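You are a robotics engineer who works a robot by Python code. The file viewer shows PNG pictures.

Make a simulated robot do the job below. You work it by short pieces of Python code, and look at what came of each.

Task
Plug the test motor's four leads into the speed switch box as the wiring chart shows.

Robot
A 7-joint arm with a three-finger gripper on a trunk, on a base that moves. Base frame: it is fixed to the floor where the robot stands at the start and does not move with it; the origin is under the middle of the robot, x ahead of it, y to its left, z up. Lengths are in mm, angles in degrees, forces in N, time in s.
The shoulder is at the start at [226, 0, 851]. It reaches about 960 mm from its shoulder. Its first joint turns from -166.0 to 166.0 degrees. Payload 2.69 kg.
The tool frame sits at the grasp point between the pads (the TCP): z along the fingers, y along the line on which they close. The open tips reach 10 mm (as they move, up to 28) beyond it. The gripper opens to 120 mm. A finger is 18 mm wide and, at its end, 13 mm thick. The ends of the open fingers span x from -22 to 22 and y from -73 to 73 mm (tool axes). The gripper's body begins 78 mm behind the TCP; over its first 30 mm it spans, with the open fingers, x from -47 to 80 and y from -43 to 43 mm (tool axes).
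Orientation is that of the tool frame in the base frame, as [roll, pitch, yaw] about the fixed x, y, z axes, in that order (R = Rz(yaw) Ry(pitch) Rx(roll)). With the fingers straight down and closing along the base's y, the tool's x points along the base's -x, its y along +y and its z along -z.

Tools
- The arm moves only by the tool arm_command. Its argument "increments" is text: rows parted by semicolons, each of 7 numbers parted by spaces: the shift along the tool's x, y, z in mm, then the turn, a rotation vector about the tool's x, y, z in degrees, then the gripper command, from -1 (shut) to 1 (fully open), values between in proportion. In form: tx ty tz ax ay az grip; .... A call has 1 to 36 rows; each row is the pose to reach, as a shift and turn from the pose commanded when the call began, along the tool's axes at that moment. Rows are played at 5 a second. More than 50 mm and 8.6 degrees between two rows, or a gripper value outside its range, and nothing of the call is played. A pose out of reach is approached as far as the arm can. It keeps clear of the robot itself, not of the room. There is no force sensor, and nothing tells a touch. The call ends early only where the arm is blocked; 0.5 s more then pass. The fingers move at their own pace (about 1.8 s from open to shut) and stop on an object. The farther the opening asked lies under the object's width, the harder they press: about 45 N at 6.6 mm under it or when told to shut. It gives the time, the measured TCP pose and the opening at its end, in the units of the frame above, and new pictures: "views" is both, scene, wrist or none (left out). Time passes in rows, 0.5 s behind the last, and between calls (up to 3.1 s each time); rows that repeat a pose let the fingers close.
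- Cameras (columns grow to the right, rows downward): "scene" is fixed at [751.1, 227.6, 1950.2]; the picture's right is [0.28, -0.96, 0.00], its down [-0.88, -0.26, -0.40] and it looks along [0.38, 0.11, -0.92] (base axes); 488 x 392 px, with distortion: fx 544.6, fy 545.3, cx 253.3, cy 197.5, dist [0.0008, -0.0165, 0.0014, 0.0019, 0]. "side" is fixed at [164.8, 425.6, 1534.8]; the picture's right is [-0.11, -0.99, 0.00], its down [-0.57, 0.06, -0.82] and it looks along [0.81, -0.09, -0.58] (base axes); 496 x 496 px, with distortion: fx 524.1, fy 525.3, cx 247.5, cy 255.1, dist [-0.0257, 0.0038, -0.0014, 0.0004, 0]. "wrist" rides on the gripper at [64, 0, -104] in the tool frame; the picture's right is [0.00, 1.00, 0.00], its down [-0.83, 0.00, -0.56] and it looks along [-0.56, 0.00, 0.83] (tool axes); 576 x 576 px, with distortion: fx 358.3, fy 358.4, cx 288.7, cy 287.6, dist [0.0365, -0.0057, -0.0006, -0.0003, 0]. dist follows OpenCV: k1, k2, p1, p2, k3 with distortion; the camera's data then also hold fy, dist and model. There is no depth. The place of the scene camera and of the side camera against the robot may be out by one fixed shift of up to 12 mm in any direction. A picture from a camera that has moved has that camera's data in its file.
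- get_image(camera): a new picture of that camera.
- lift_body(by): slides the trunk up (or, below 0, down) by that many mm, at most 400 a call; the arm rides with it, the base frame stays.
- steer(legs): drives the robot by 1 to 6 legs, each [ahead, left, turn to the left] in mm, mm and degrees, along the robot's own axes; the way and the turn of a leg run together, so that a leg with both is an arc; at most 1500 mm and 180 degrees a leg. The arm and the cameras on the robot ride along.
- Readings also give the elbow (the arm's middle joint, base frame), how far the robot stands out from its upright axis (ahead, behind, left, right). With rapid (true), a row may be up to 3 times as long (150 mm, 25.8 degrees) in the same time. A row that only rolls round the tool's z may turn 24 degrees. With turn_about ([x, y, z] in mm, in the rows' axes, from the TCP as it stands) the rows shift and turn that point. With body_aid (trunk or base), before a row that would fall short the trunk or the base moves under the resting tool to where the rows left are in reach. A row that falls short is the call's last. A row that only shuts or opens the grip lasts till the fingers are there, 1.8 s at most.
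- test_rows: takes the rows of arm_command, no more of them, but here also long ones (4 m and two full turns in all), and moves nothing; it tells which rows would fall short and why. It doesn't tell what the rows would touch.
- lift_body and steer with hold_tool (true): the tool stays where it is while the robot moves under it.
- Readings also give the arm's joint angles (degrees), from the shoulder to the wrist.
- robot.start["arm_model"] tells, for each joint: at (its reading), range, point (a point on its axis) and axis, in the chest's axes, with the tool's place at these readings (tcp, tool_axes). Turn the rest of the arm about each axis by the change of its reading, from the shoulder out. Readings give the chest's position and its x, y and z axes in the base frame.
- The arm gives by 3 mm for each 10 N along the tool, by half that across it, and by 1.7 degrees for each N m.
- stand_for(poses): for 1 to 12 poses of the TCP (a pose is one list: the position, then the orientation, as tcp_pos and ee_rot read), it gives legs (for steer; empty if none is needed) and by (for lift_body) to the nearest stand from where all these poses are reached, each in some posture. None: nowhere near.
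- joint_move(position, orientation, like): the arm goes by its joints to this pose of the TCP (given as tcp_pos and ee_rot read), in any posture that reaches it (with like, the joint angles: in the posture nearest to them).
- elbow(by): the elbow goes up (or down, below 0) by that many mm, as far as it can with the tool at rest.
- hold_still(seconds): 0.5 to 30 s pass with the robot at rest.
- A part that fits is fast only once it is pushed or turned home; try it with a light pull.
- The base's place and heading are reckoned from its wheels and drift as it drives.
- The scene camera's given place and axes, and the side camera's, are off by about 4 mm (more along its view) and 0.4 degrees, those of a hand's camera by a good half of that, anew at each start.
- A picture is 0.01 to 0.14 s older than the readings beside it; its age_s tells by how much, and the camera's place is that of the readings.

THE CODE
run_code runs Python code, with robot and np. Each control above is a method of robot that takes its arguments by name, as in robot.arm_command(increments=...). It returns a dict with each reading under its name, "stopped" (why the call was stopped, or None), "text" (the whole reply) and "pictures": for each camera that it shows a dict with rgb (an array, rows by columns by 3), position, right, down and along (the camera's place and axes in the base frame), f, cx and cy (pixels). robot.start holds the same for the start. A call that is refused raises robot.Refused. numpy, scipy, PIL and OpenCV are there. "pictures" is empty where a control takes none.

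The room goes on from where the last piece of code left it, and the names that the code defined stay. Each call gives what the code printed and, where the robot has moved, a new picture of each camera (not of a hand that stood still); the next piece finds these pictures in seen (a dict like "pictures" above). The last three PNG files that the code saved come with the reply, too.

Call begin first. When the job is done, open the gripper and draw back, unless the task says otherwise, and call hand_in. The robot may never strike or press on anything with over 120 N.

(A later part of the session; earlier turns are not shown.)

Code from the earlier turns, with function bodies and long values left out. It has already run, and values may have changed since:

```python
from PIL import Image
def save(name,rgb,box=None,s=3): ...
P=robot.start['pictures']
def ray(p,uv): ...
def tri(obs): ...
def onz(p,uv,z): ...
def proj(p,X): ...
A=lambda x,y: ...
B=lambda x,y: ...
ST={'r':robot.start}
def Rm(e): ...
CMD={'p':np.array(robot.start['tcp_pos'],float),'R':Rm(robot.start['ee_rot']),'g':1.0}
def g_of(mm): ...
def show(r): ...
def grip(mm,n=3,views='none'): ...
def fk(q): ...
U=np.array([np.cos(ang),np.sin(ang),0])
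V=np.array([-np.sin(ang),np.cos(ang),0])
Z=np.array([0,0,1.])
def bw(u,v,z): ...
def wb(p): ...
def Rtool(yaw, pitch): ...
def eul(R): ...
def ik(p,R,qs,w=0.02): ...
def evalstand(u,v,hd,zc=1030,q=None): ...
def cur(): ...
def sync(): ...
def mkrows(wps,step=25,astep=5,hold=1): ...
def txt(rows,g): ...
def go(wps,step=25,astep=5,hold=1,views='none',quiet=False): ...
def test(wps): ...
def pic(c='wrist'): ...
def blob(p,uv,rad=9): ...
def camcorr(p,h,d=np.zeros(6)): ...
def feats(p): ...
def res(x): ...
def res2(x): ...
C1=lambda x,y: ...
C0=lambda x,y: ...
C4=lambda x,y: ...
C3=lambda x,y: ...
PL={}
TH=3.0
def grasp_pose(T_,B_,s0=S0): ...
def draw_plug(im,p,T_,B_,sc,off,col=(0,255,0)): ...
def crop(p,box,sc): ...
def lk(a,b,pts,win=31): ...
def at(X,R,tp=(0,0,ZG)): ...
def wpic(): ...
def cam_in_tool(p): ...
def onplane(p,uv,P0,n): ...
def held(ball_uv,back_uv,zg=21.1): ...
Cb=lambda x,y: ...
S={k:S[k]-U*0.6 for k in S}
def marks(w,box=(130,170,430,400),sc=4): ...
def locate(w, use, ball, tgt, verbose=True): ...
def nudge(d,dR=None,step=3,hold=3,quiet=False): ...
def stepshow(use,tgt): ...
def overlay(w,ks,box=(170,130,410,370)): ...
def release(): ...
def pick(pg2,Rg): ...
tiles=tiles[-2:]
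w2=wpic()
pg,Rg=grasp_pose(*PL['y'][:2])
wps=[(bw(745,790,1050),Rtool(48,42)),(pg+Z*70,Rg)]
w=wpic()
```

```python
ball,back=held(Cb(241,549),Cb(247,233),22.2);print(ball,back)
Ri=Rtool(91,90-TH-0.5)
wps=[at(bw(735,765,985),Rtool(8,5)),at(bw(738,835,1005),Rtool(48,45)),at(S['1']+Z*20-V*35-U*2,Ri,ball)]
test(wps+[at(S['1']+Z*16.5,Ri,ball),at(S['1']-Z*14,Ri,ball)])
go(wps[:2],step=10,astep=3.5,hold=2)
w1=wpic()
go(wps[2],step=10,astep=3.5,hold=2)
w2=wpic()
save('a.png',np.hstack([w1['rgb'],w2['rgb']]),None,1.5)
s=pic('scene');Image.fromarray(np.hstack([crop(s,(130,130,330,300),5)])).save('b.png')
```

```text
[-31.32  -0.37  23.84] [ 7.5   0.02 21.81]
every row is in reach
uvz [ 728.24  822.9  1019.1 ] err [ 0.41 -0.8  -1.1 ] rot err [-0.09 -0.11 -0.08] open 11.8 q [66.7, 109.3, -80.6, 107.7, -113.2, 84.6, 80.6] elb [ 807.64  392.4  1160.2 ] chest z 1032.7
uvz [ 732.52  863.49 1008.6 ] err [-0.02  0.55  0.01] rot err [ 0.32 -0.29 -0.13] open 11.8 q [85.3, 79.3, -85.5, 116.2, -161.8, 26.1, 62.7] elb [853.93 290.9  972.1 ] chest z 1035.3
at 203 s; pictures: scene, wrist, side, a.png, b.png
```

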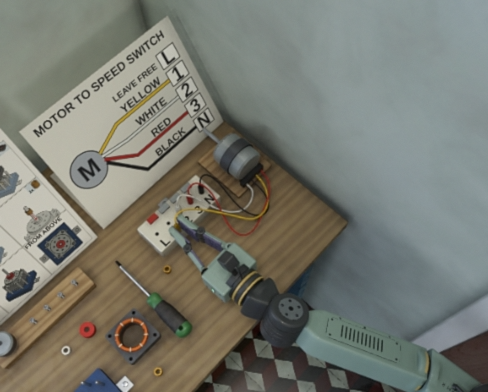

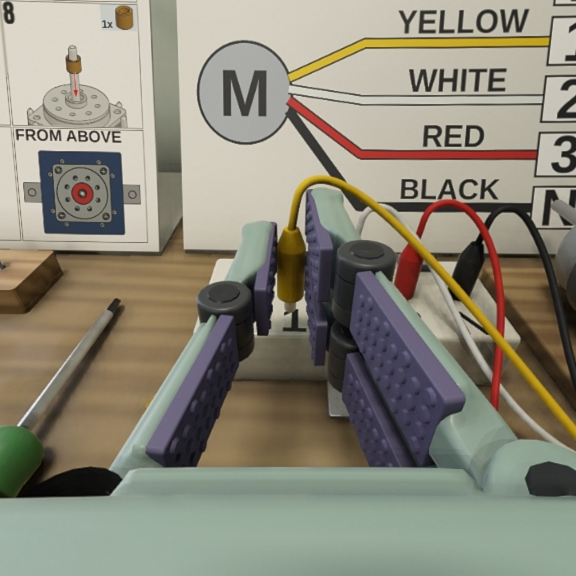

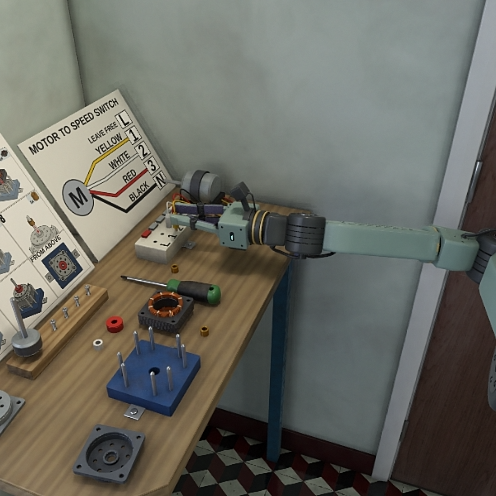

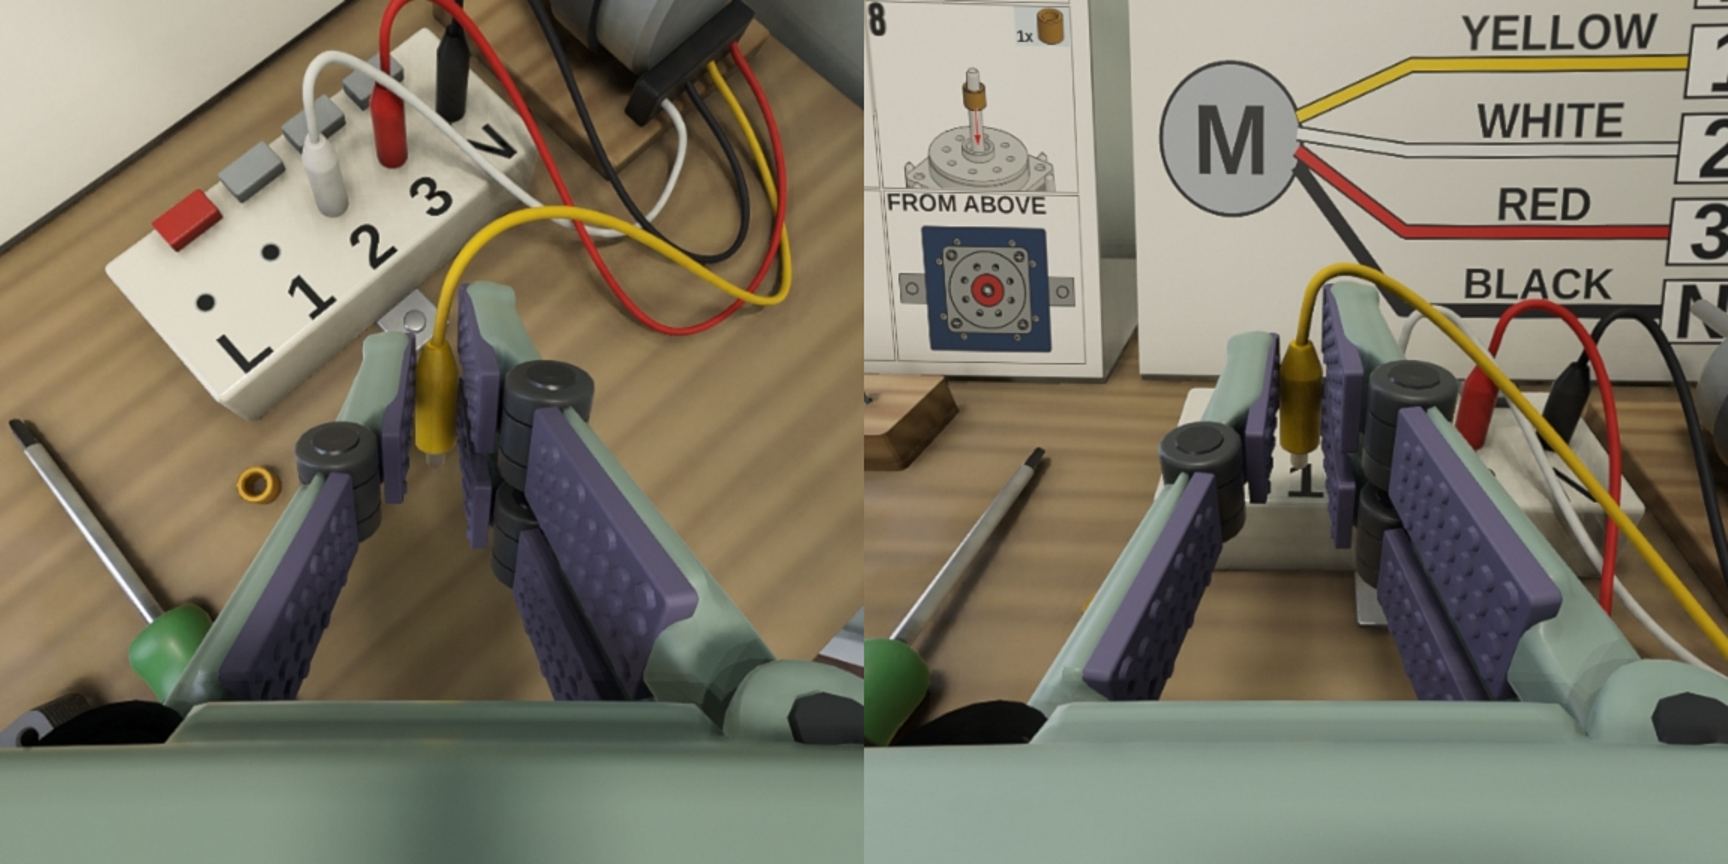

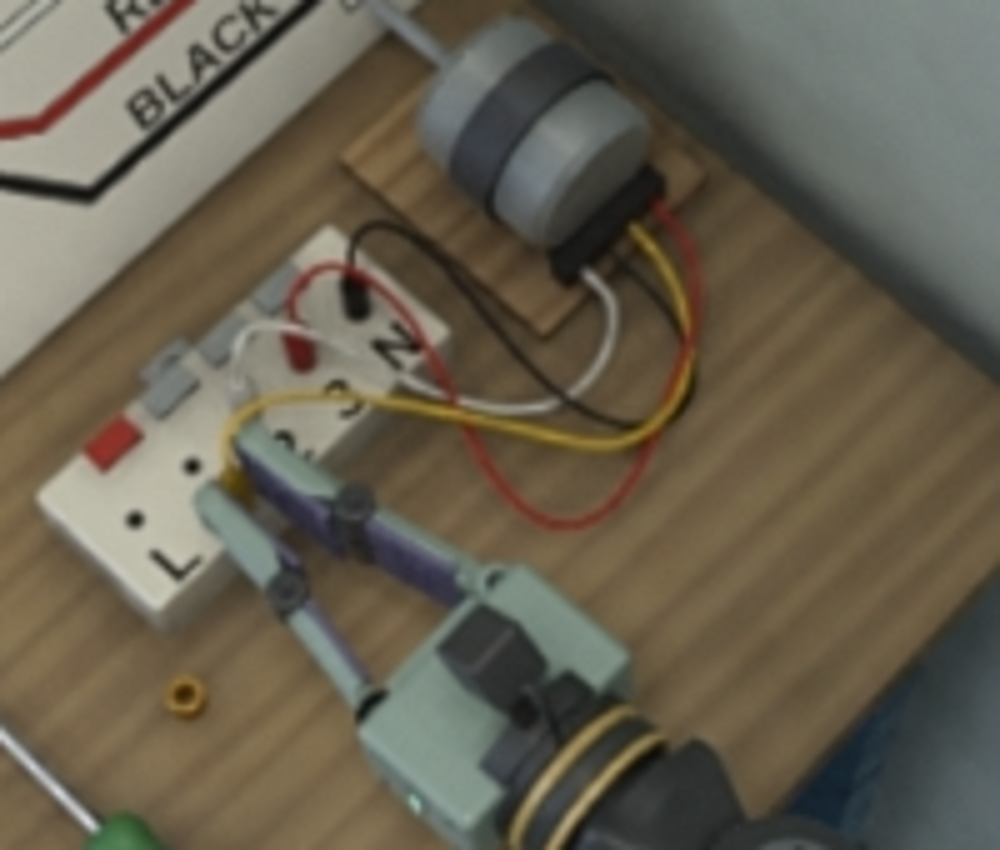

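```python
go(at(S['1']+Z*16.5+V*0.5+U*0.3,Ri,ball),step=5,astep=1,hold=3)
tiles=[]
rel=stepshow(['1'],'1')
nudge((-rel[0]*.8,-rel[1]*.6,11-rel[2]));rel=stepshow(['1'],'1')
nudge((-rel[0]*.7,-rel[1]*.5,7.5-rel[2]));rel=stepshow(['1'],'1')
Image.fromarray(np.hstack(tiles)).save('a.png')
```

```text
uvz [ 733.47  899.08 1004.9 ] err [-1.37  0.64 -0.19] rot err [ 0.51 -0.21 -0.03] open 11.8 q [78.7, 71.3, -78.8, 109.9, -152.7, 28.3, 45.6] elb [835.55 325.66 924.7 ] chest z 1033.9
holes [('1', [290.4, 333.9], 110)] corr [-0.21 -0.65 -0.68] res 0.13 
  ball rel [-0.44  0.48 16.19]
uvz [736.91 898.44 998.4 ] err [ 1.72  0.29 -1.49] rot err [ 0.41 -0.24  0.07] open 11.8 q [78.4, 68.1, -77.2, 109.7, -150.7, 29.0, 40.5] elb [828.76 327.44 905.8 ] chest z 1034.3
holes [('1', [287.2, 324.7], 113)] corr [-0.7   0.14  0.16] res 0.1 
  ball rel [ 1.14 -0.93 11.64]
uvz [735.57 899.34 996.4 ] err [1.18 0.73 0.65] rot err [ 0.41 -0.23 -0.03] open 11.8 q [78.2, 67.6, -77.3, 109.6, -151.1, 28.9, 40.3] elb [827.53 331.51 900.6 ] chest z 1034.3
holes [('1', [290.2, 319.6], 136)] corr [-0.96 -0.52 -0.58] res 0.14 
  ball rel [-0.25  0.1   7.57]
at 209 s; pictures: scene, wrist, side, a.png
```

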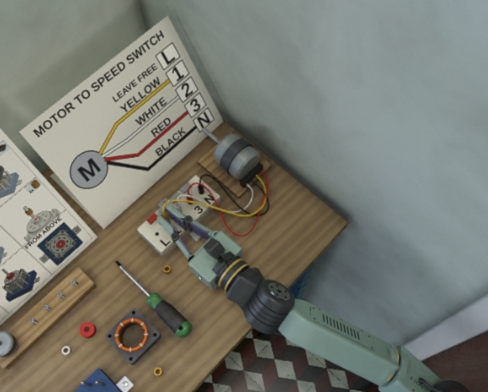

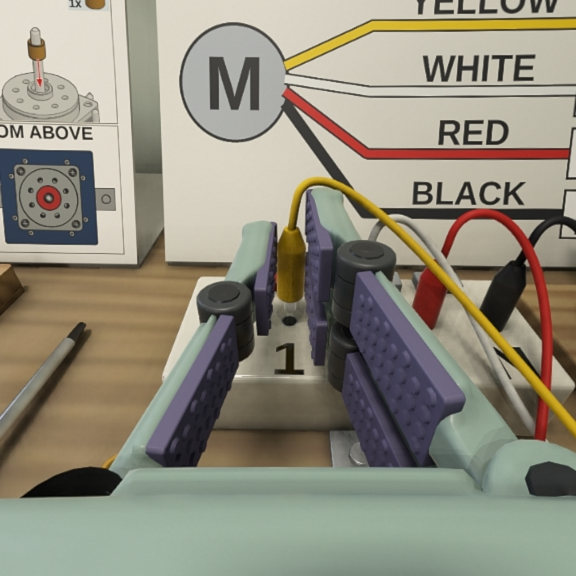

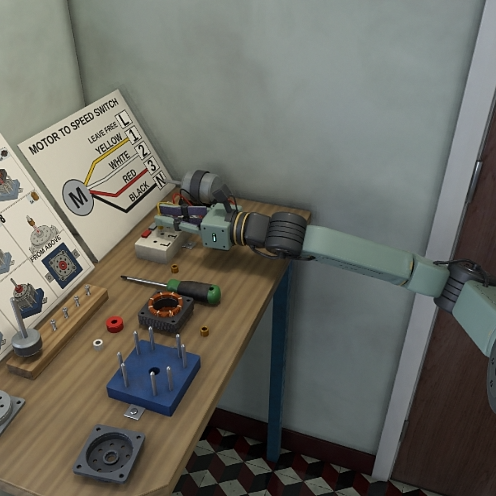

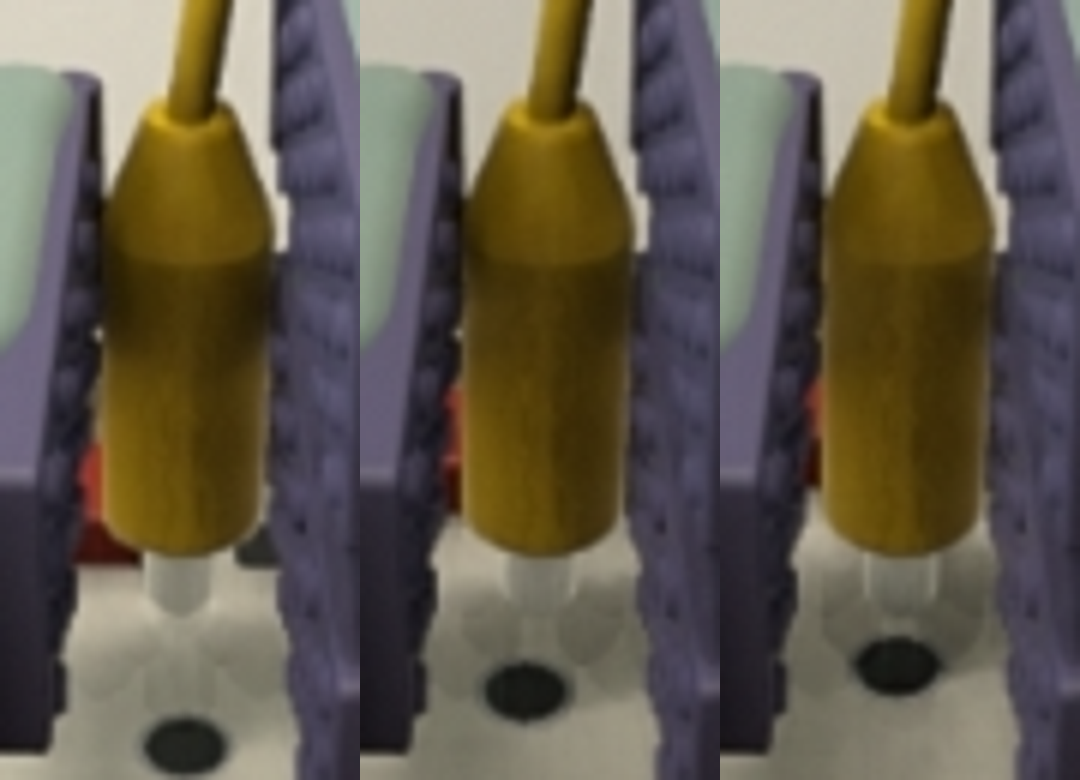

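```python
tiles=[]
def tile(): tiles.append(crop(wpic(),(260,210,320,350),6))
nudge((-0.15,-0.4,-3));tile()
nudge((0,0,-2));tile()
nudge((0,0,-2));tile()
Image.fromarray(np.hstack(tiles)).save('a.png')
```

```text
uvz [734.44 897.33 993.6 ] err [ 0.2  -0.88  0.85] rot err [ 0.41 -0.23 -0.03] open 11.8 q [78.4, 67.0, -77.5, 109.8, -151.5, 28.9, 40.2] elb [823.98 328.31 902.1 ] chest z 1034.3
uvz [733.91 897.29 991.3 ] err [-0.34 -0.92  0.55] rot err [ 0.42 -0.3  -0.23] open 11.8 q [78.4, 66.9, -77.6, 109.8, -151.7, 28.9, 40.1] elb [826.66 327.85 898.4 ] chest z 1034.4
uvz [735.11 897.11 989.7 ] err [ 0.87 -1.1   0.95] rot err [ 0.43 -0.35 -0.22] open 11.8 q [78.4, 66.6, -77.6, 109.8, -151.9, 28.8, 40.0] elb [824.87 326.07 901.4 ] chest z 1034.4
at 211 s; pictures: scene, wrist, side, a.png
```

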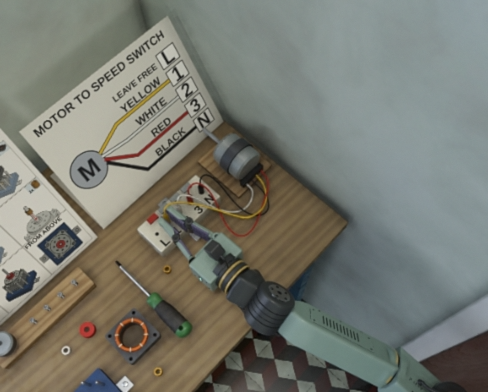

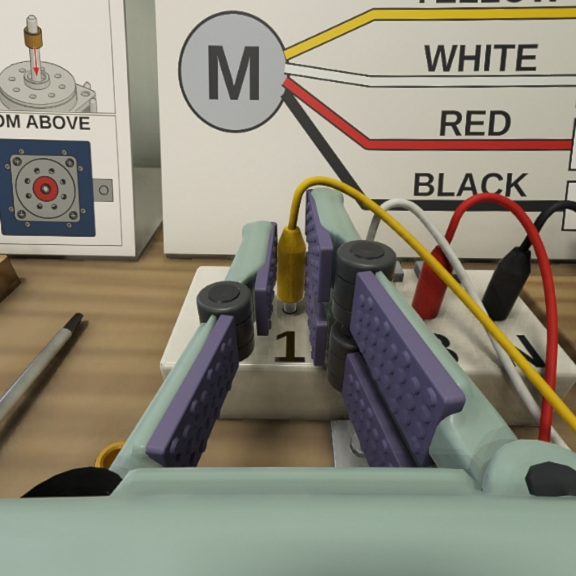

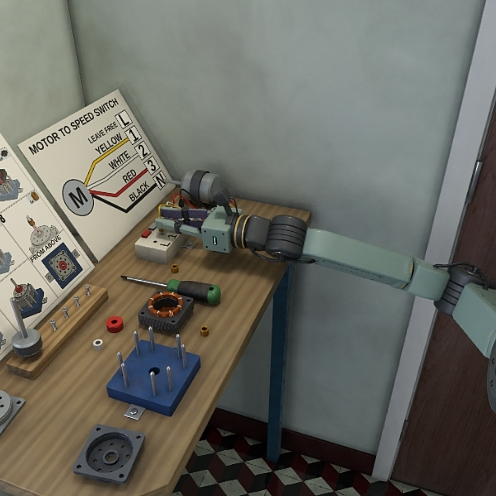

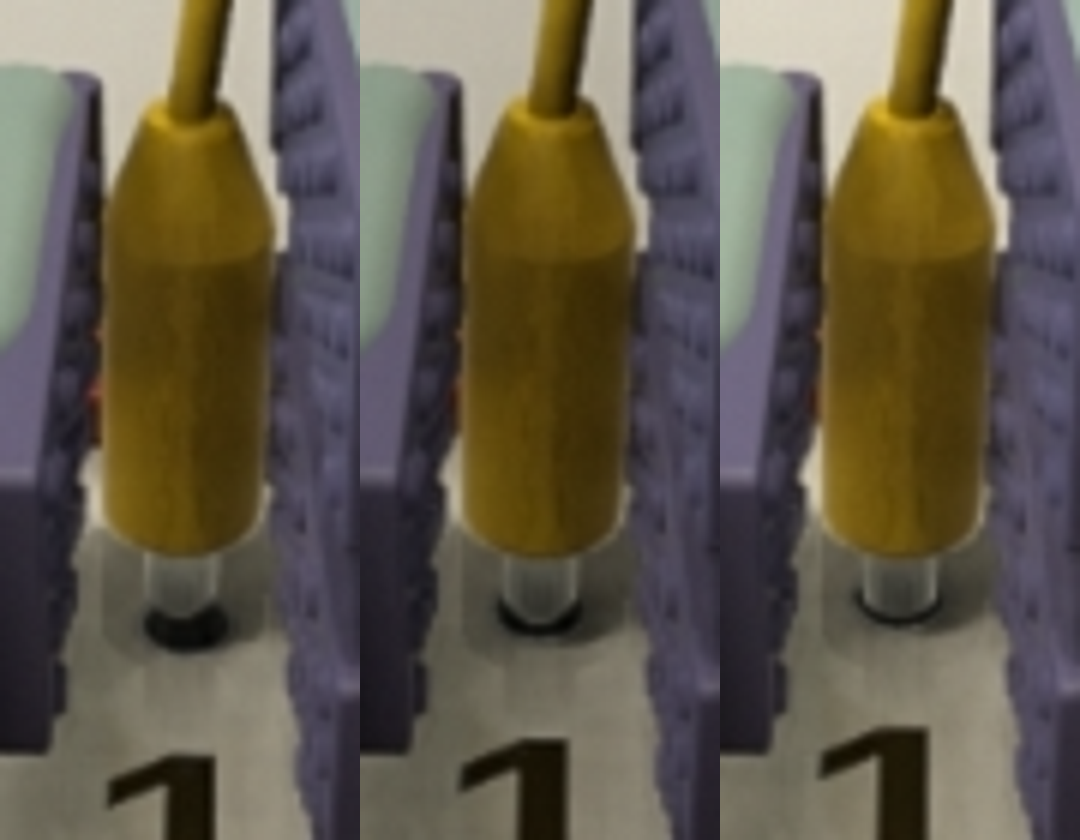

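```python
tiles=[]
for i in range(7):
    nudge((0,0,-2.3));tile()
    if cur()[0][2]-CMD['p'][2]>7.0: break
Image.fromarray(np.hstack(tiles[-5:])).save('c.png')
```

```text
uvz [734.85 897.87 989.  ] err [ 0.6  -0.34  2.55] rot err [ 0.73 -0.33 -0.03] open 11.8 q [78.5, 66.2, -77.7, 109.7, -152.2, 28.4, 39.8] elb [823.71 327.96 897.7 ] chest z 1034.4
uvz [735.11 897.11 988.2 ] err [ 0.87 -1.1   4.05] rot err [ 0.84 -0.4  -0.12] open 11.8 q [78.5, 65.9, -77.7, 109.7, -152.5, 28.4, 39.7] elb [825.42 329.02 893.2 ] chest z 1034.4
uvz [735.83 898.13 986.6 ] err [ 1.59 -0.08  4.75] rot err [ 1.04 -0.42 -0.12] open 11.8 q [78.4, 64.9, -77.3, 109.6, -152.1, 28.3, 38.3] elb [820.31 327.62 886.5 ] chest z 1035.5
uvz [734.62 897.42 983.2 ] err [ 0.38 -0.79  3.65] rot err [ 0.84 -0.41 -0.12] open 11.8 q [78.5, 64.6, -77.5, 109.6, -152.2, 28.1, 38.2] elb [820.58 327.08 887.1 ] chest z 1035.4
uvz [735.61 897.24 982.3 ] err [ 1.36 -0.97  5.05] rot err [ 0.84 -0.41 -0.12] open 11.8 q [78.5, 64.5, -77.5, 109.6, -152.3, 28.1, 38.1] elb [823.17 326.8  885.  ] chest z 1035.5
uvz [735.07 897.2  981.2 ] err [ 0.82 -1.02  6.25] rot err [ 1.25 -0.43 -0.12] open 11.8 q [78.6, 64.1, -77.5, 109.5, -152.7, 27.8, 38.0] elb [819.14 325.25 883.  ] chest z 1035.5
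uvz [734.98 896.93 980.9 ] err [ 0.73 -1.28  8.25] rot err [ 1.71 -0.57  0.08] open 11.8 q [78.6, 63.5, -77.5, 109.5, -153.2, 27.4, 37.7] elb [819.43 330.53 881.7 ] chest z 1035.6
at 218 s; pictures: scene, wrist, side, c.png
```

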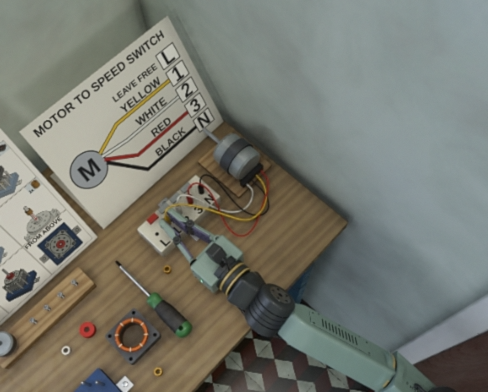

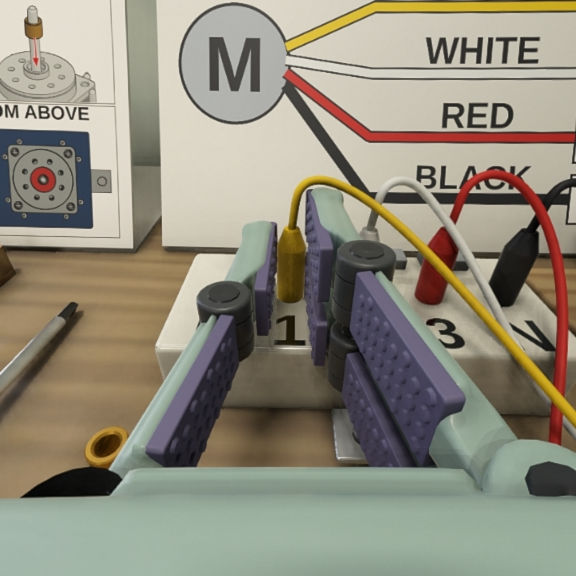

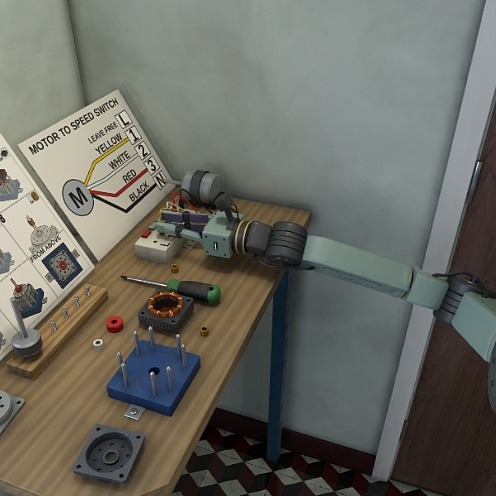

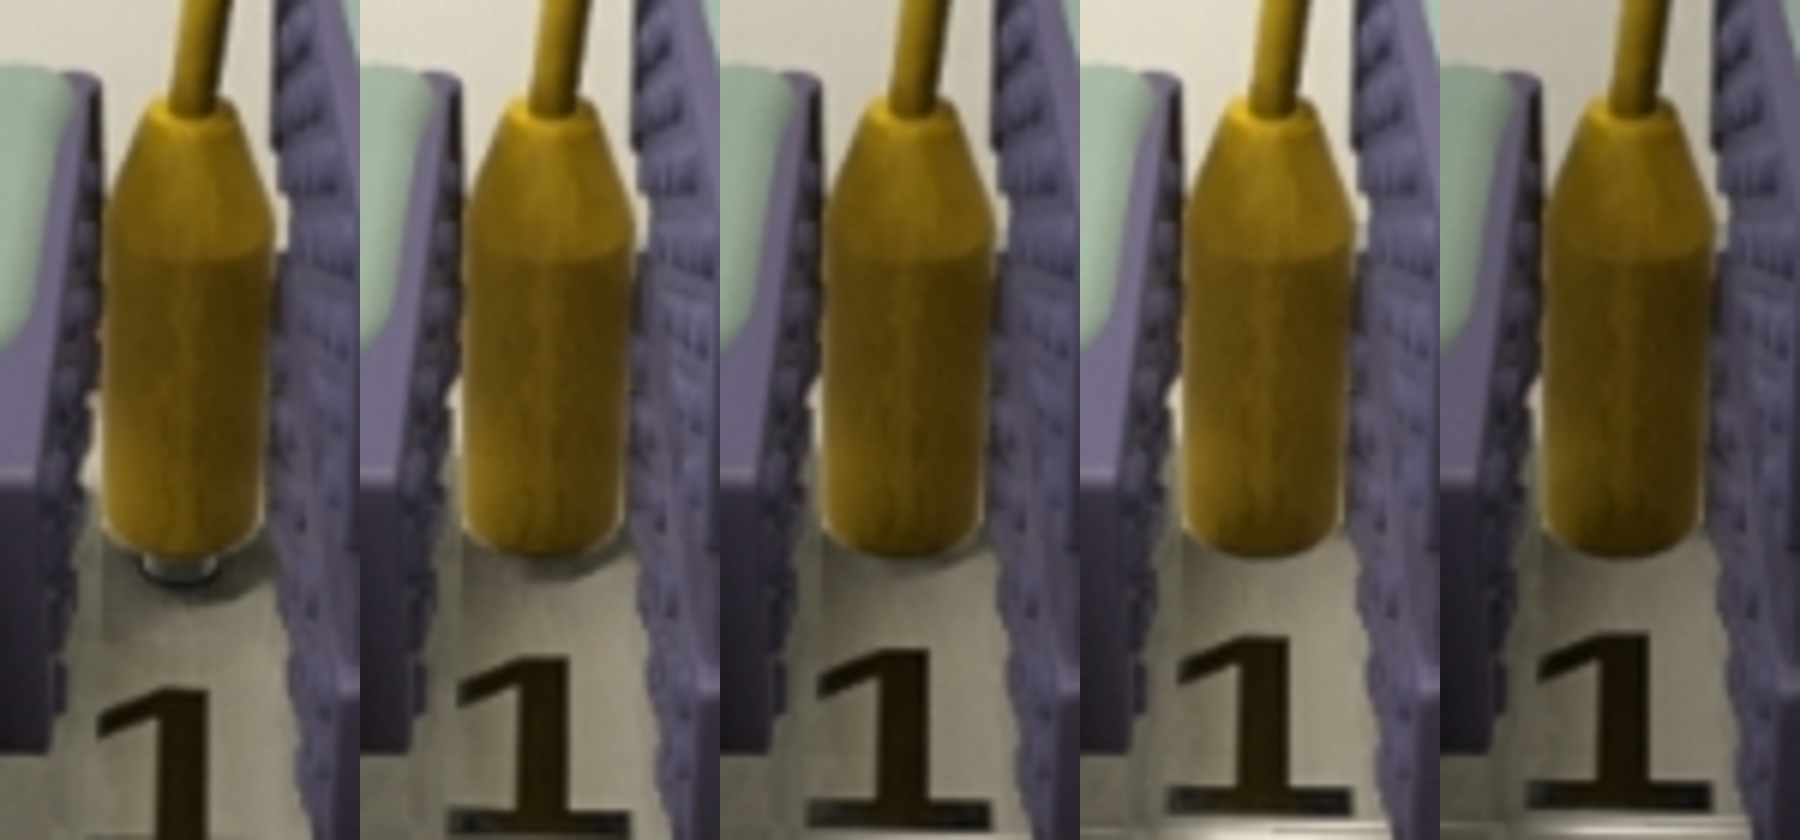

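```python
tiles=[]
for d in (9.8,-7,5.5):
    nudge((0,0,d));tile()
Image.fromarray(np.hstack(tiles)).save('a.png')
release()
go((CMD['p']-V*30-U*5+Z*25,CMD['R']),step=8,hold=2)
w=wpic();Image.fromarray(crop(w,(130,130,530,400),3)).save('b.png')
```

```text
uvz [735.11 897.55 981.5 ] err [ 0.87 -0.66 -0.95] rot err [ 0.52 -0.31 -0.23] open 11.8 q [78.5, 64.7, -77.4, 109.7, -151.6, 28.6, 37.8] elb [822.13 324.16 887.9 ] chest z 1034.0
uvz [735.02 897.06 981.1 ] err [ 0.78 -1.15  5.65] rot err [ 1.24 -0.36 -0.12] open 11.8 q [78.4, 63.6, -77.2, 109.6, -152.6, 28.2, 37.5] elb [816.02 327.28 881.9 ] chest z 1035.3
uvz [735.11 897.33 981.5 ] err [ 0.87 -0.88  0.55] rot err [ 0.41 -0.17 -0.13] open 11.8 q [78.5, 64.4, -77.2, 109.7, -151.4, 28.9, 37.5] elb [820.66 324.89 884.8 ] chest z 1035.0
{'stopped': None, 'clock': 223.0, 'tcp_pos': [1056.5, 479.2, 981.3], 'ee_rot': [176.7, -87.0, 67.9], 'opening': 16.9, 'joint angles': [78.5, 64.3, -77.2, 109.7, -151.5, 28.8, 37.5], 'elbow': [879.7, -71.8, 884.8]}
uvz [734.81 882.57 982.7 ] err [ 0.29  0.33 -0.23] rot err [ 0.41 -0.17 -0.23] open 16.9 q [81.0, 63.8, -77.7, 112.6, -150.8, 29.6, 37.0] elb [822.6  311.46 882.8 ] chest z 1035.0
uvz [731.08 852.85 990.2 ] err [ 0.03  0.55 -0.56] rot err [ 0.41 -0.14 -0.03] open 16.9 q [85.4, 64.5, -78.9, 118.0, -150.4, 31.0, 38.4] elb [828.19 285.67 886.5 ] chest z 1033.5
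uvz [ 726.04  820.81 1016.  ] err [-0.01 -1.49  0.24] rot err [ 0.51 -0.15 -0.03] open 16.9 q [89.2, 66.1, -77.3, 123.8, -147.0, 34.2, 38.6] elb [830.4  264.01 895.  ] chest z 1033.5
at 228 s; pictures: scene, wrist, side, a.png, b.png
```

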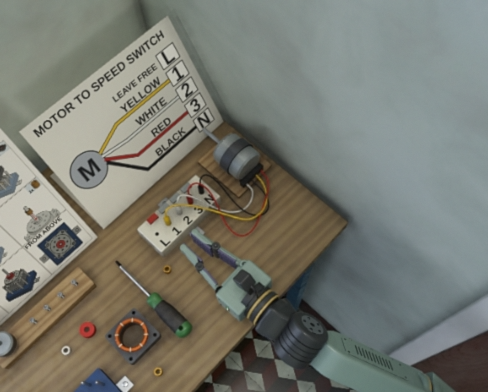

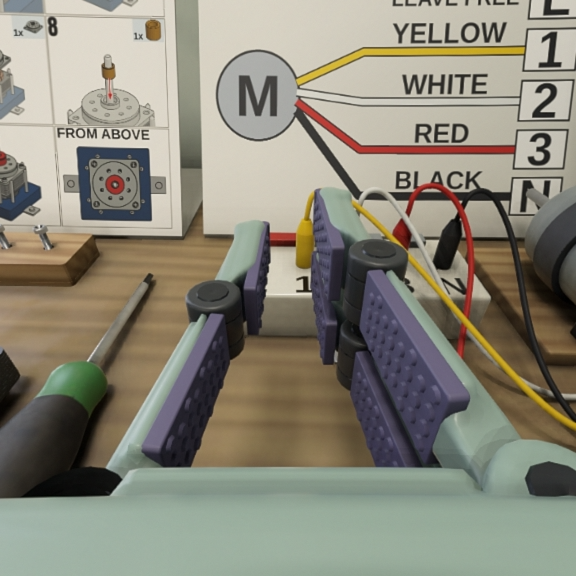

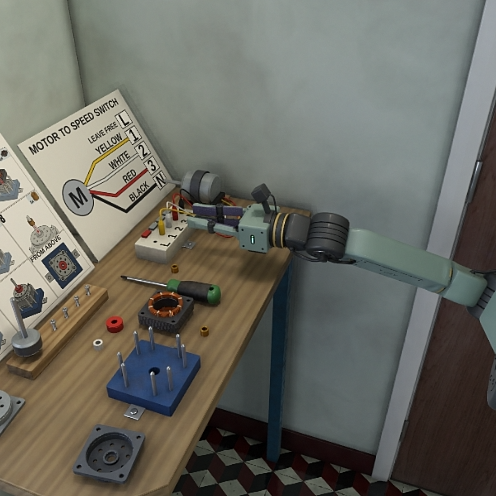

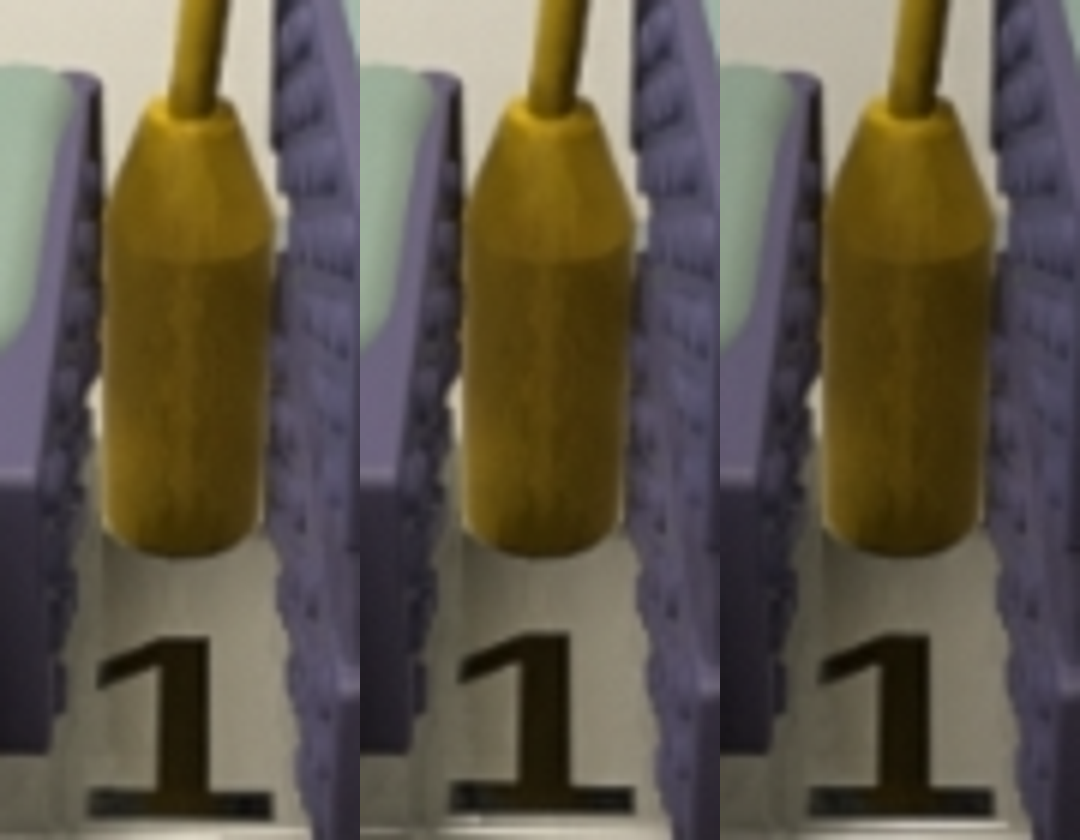

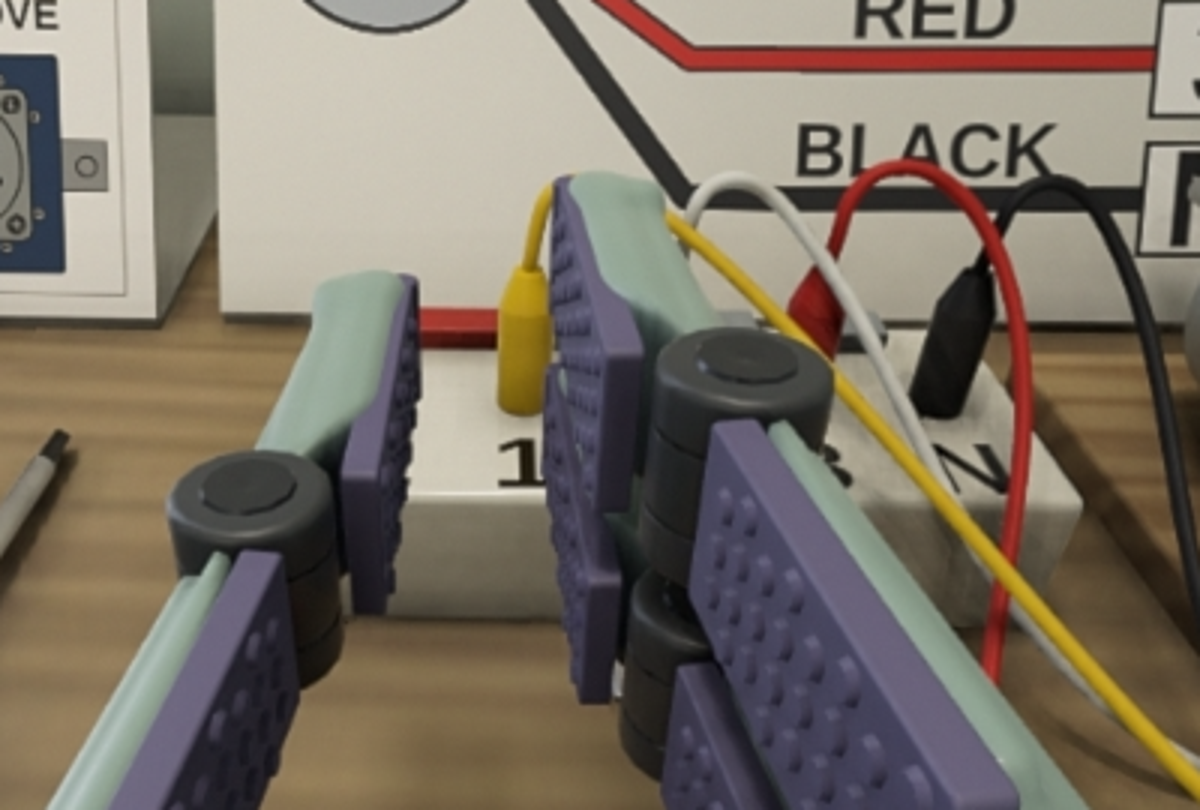

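```python
go((bw(735,810,1050),Rtool(90,82)),step=10,hold=1)
grip(120,8)
go((bw(772,845,1045),Rtool(90,72)),step=10,astep=3,hold=4)
w=wpic()
rel,c=locate(w,['L'],ball,'L',False)
box=(170,210,430,350);im=crop(c,box,6)
for k in ['1','2','3','N']: draw_plug(im,c,S[k]-Z*9,S[k]+Z*32,6,np.array(box[:2]))
Image.fromarray(im).save('a.png');Image.fromarray(crop(c,box,6)).save('b.png')
```

```text
uvz [ 735.86  808.6  1050.2 ] err [ 0.86 -1.4   0.2 ] rot err [ 0.31 -0.31 -0.11] open 16.9 q [90.0, 75.0, -73.7, 124.3, -137.5, 38.9, 40.1] elb [850.63 258.94 953.8 ] chest z 1033.9
{'stopped': None, 'clock': 232.1, 'tcp_pos': [1017.9, 399.6, 1050.0], 'ee_rot': [177.8, -82.3, 65.9], 'opening': 119.7, 'joint angles': [90.0, 75.0, -73.7, 124.3, -137.5, 38.9, 40.1], 'elbow': [877.4, -144.2, 953.8]}
uvz [ 774.23  843.82 1045.9 ] err [ 2.23 -1.18  0.9 ] rot err [ 0.3  -0.36  0.12] open 119.7 q [86.3, 87.3, -75.3, 111.8, -119.0, 37.9, 32.1] elb [ 857.05  280.29 1024.2 ] chest z 1031.3
at 234 s; pictures: scene, wrist, side, a.png, b.png
```

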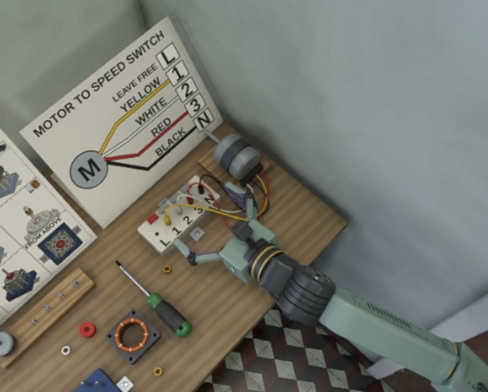

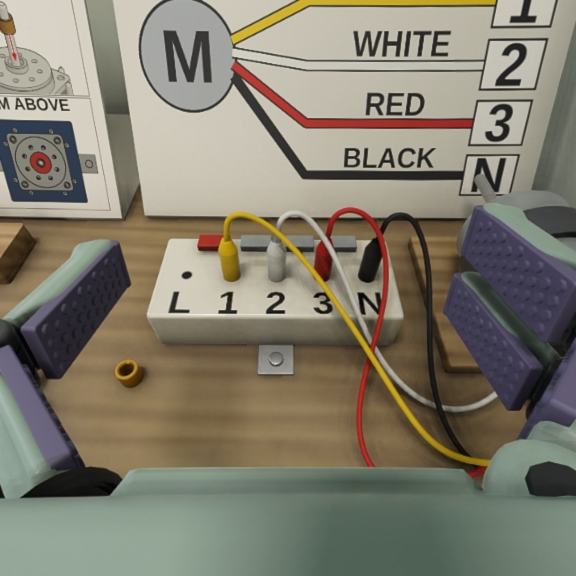

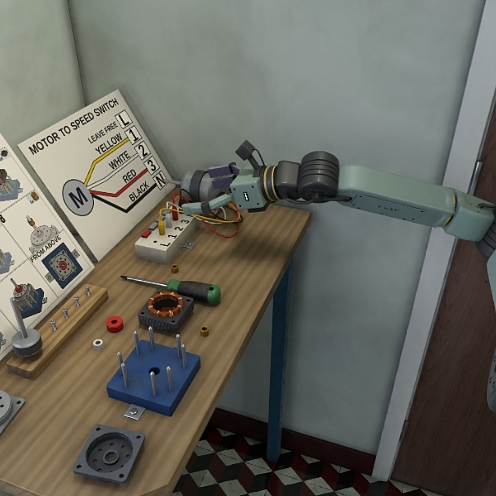

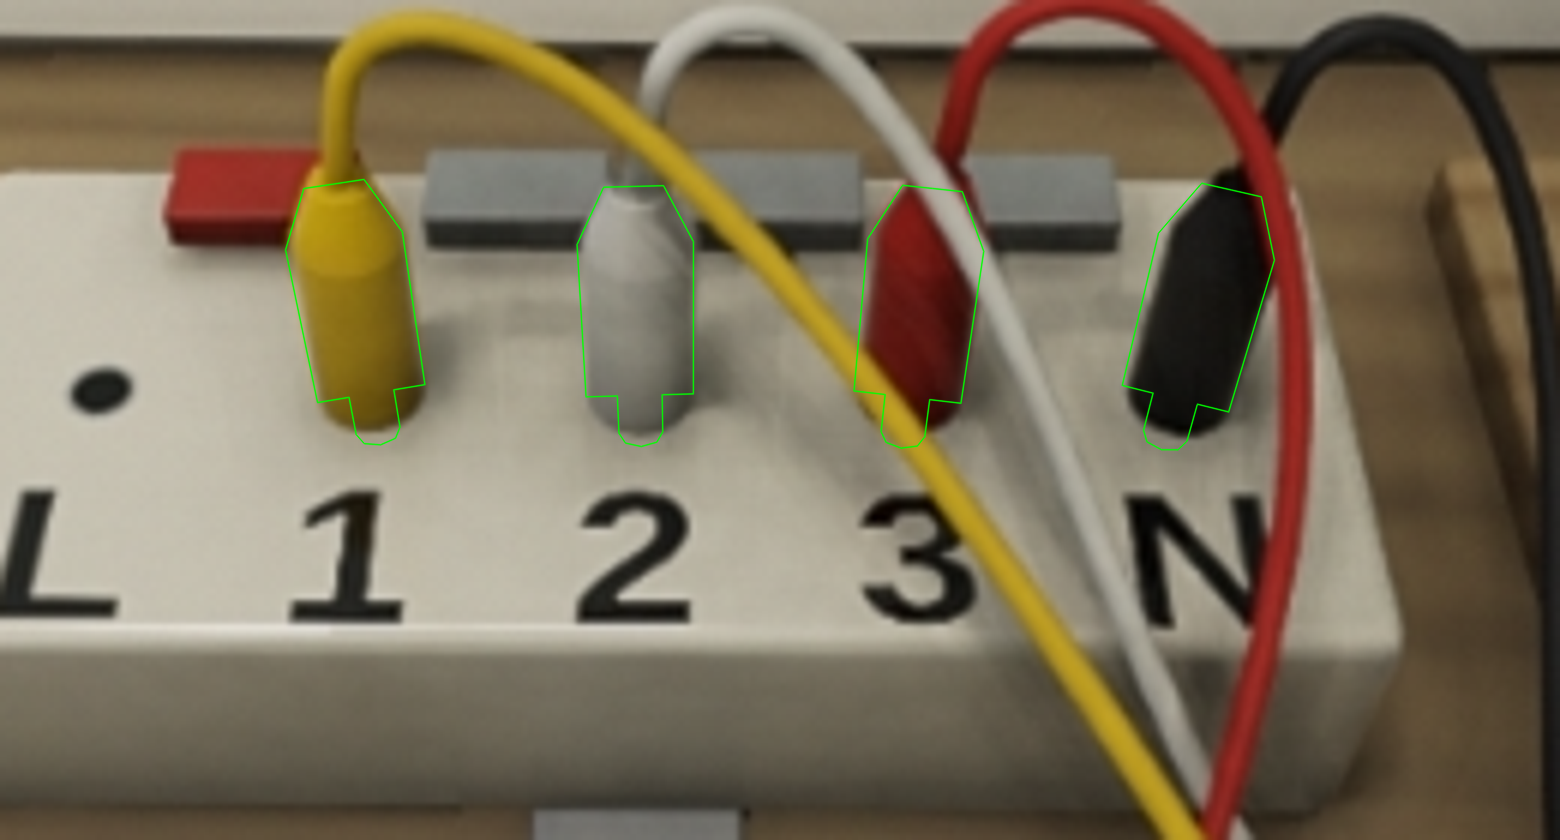

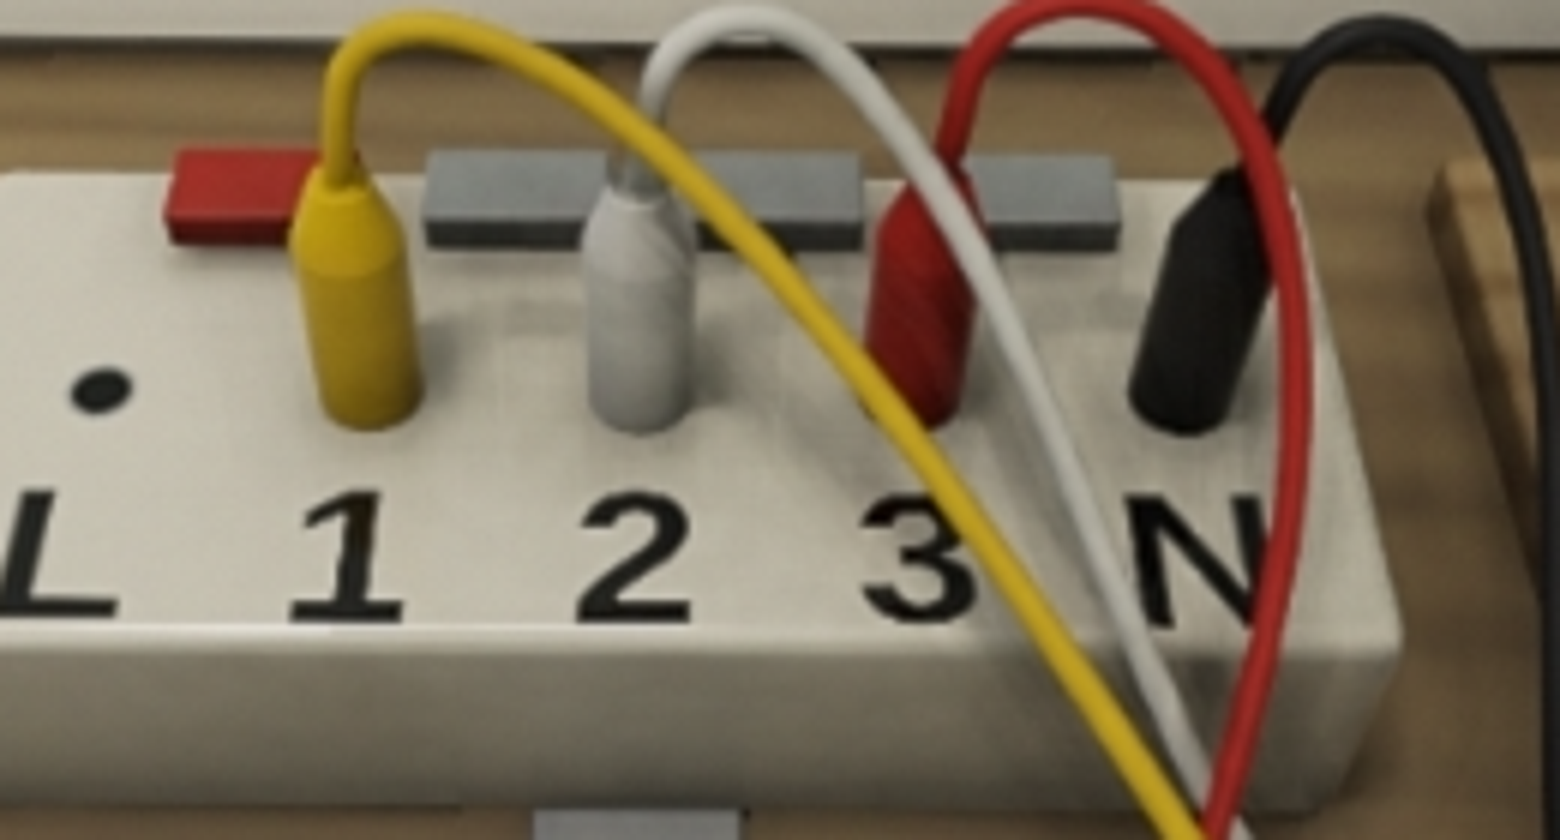

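```python
wps=[(bw(740,780,1100),Rtool(88,62)),(bw(660,660,1170),Rtool(80,48))]
test(wps)
go(wps,step=15,astep=3,hold=2)
r=robot.hold_still(seconds=5);ST['r']=r
s=pic('scene');s2=pic('side');w=wpic()
Image.fromarray(np.hstack([crop(P['scene'],(0,110,360,392),2),crop(s,(0,110,360,392),2)])).save('a.png')
Image.fromarray(crop(w,(200,100,560,330),4)).save('b.png')
```

```text
every row is in reach
uvz [ 660.2   658.86 1168.5 ] err [ 0.2  -1.14 -1.5 ] rot err [ 0.1  -0.02  0.36] open 119.7 q [96.4, 110.7, -45.4, 125.1, -80.7, 76.6, 47.5] elb [ 822.94  214.95 1183.9 ] chest z 1031.2
at 243 s; pictures: scene, wrist, side, a.png, b.png
```

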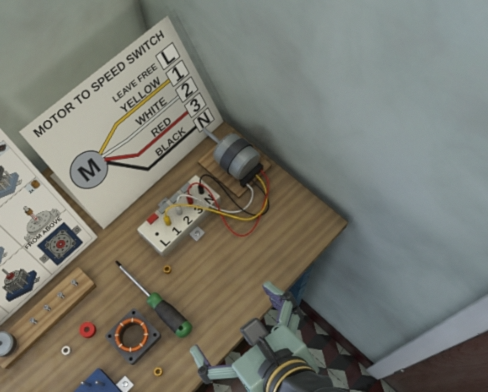

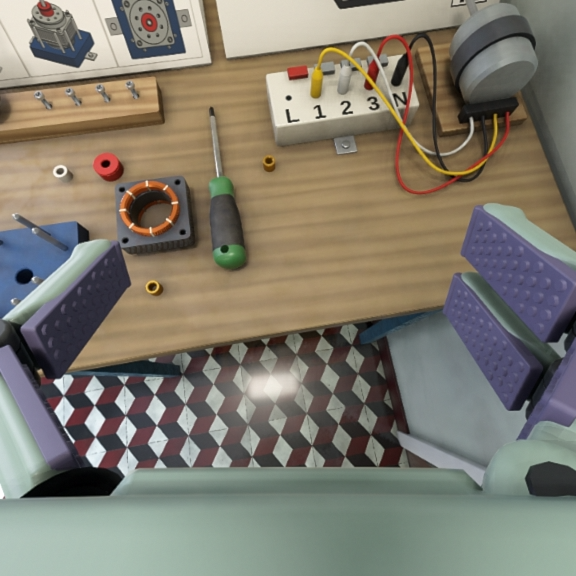

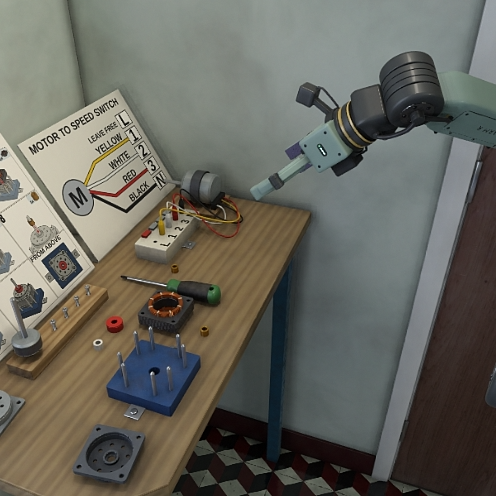

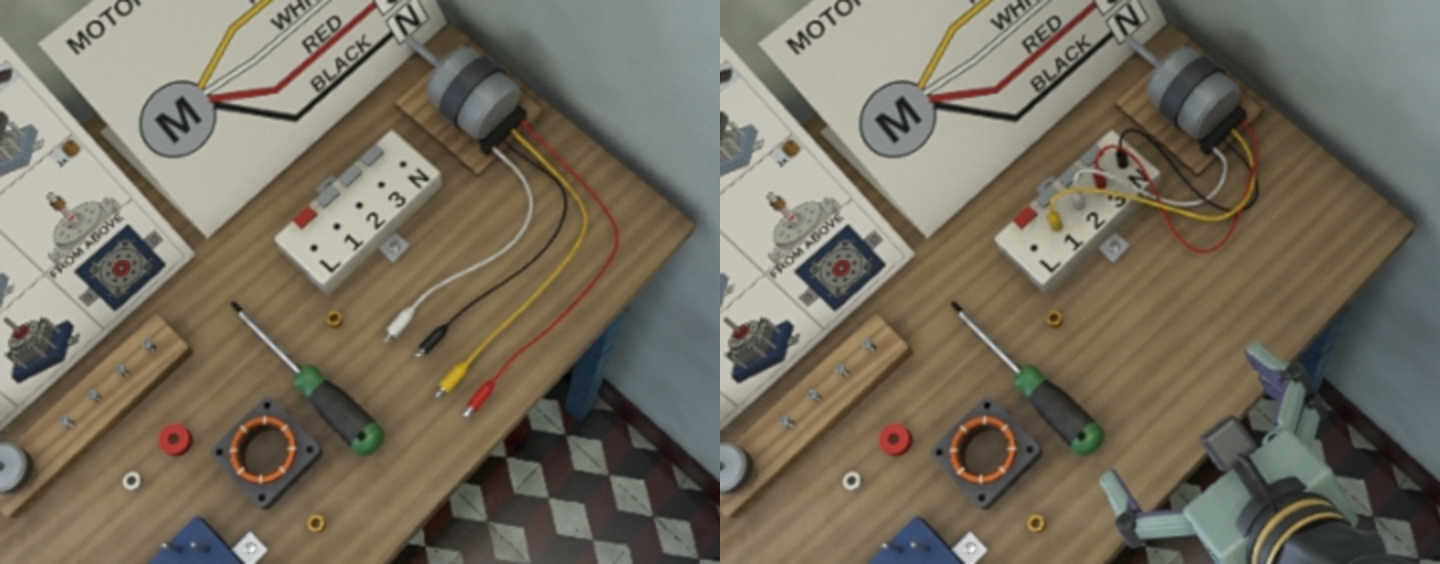

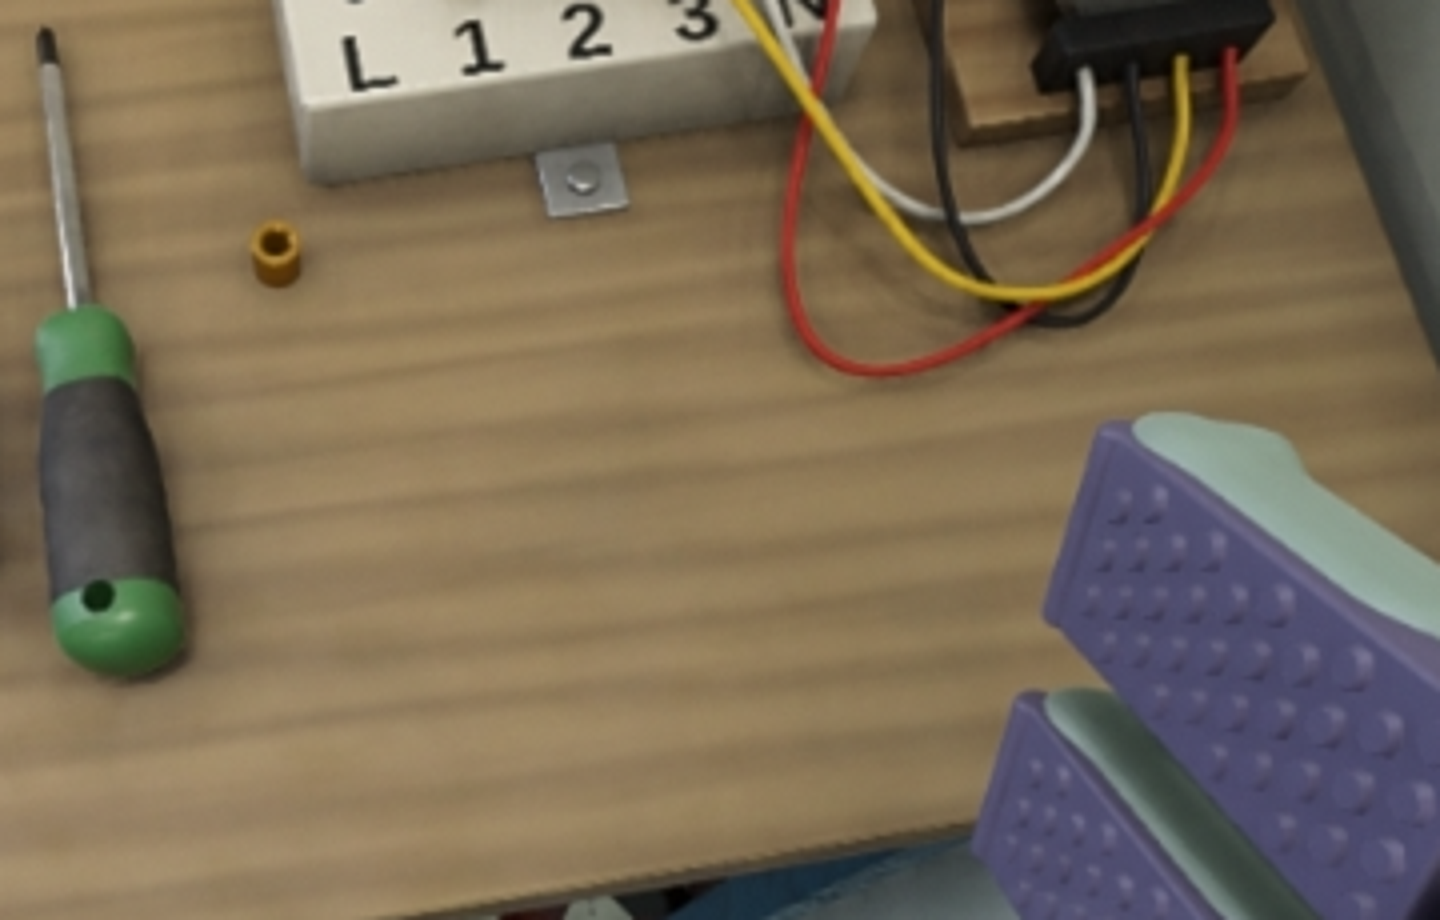

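Request:
hand_in()

```text
Handed in.
```

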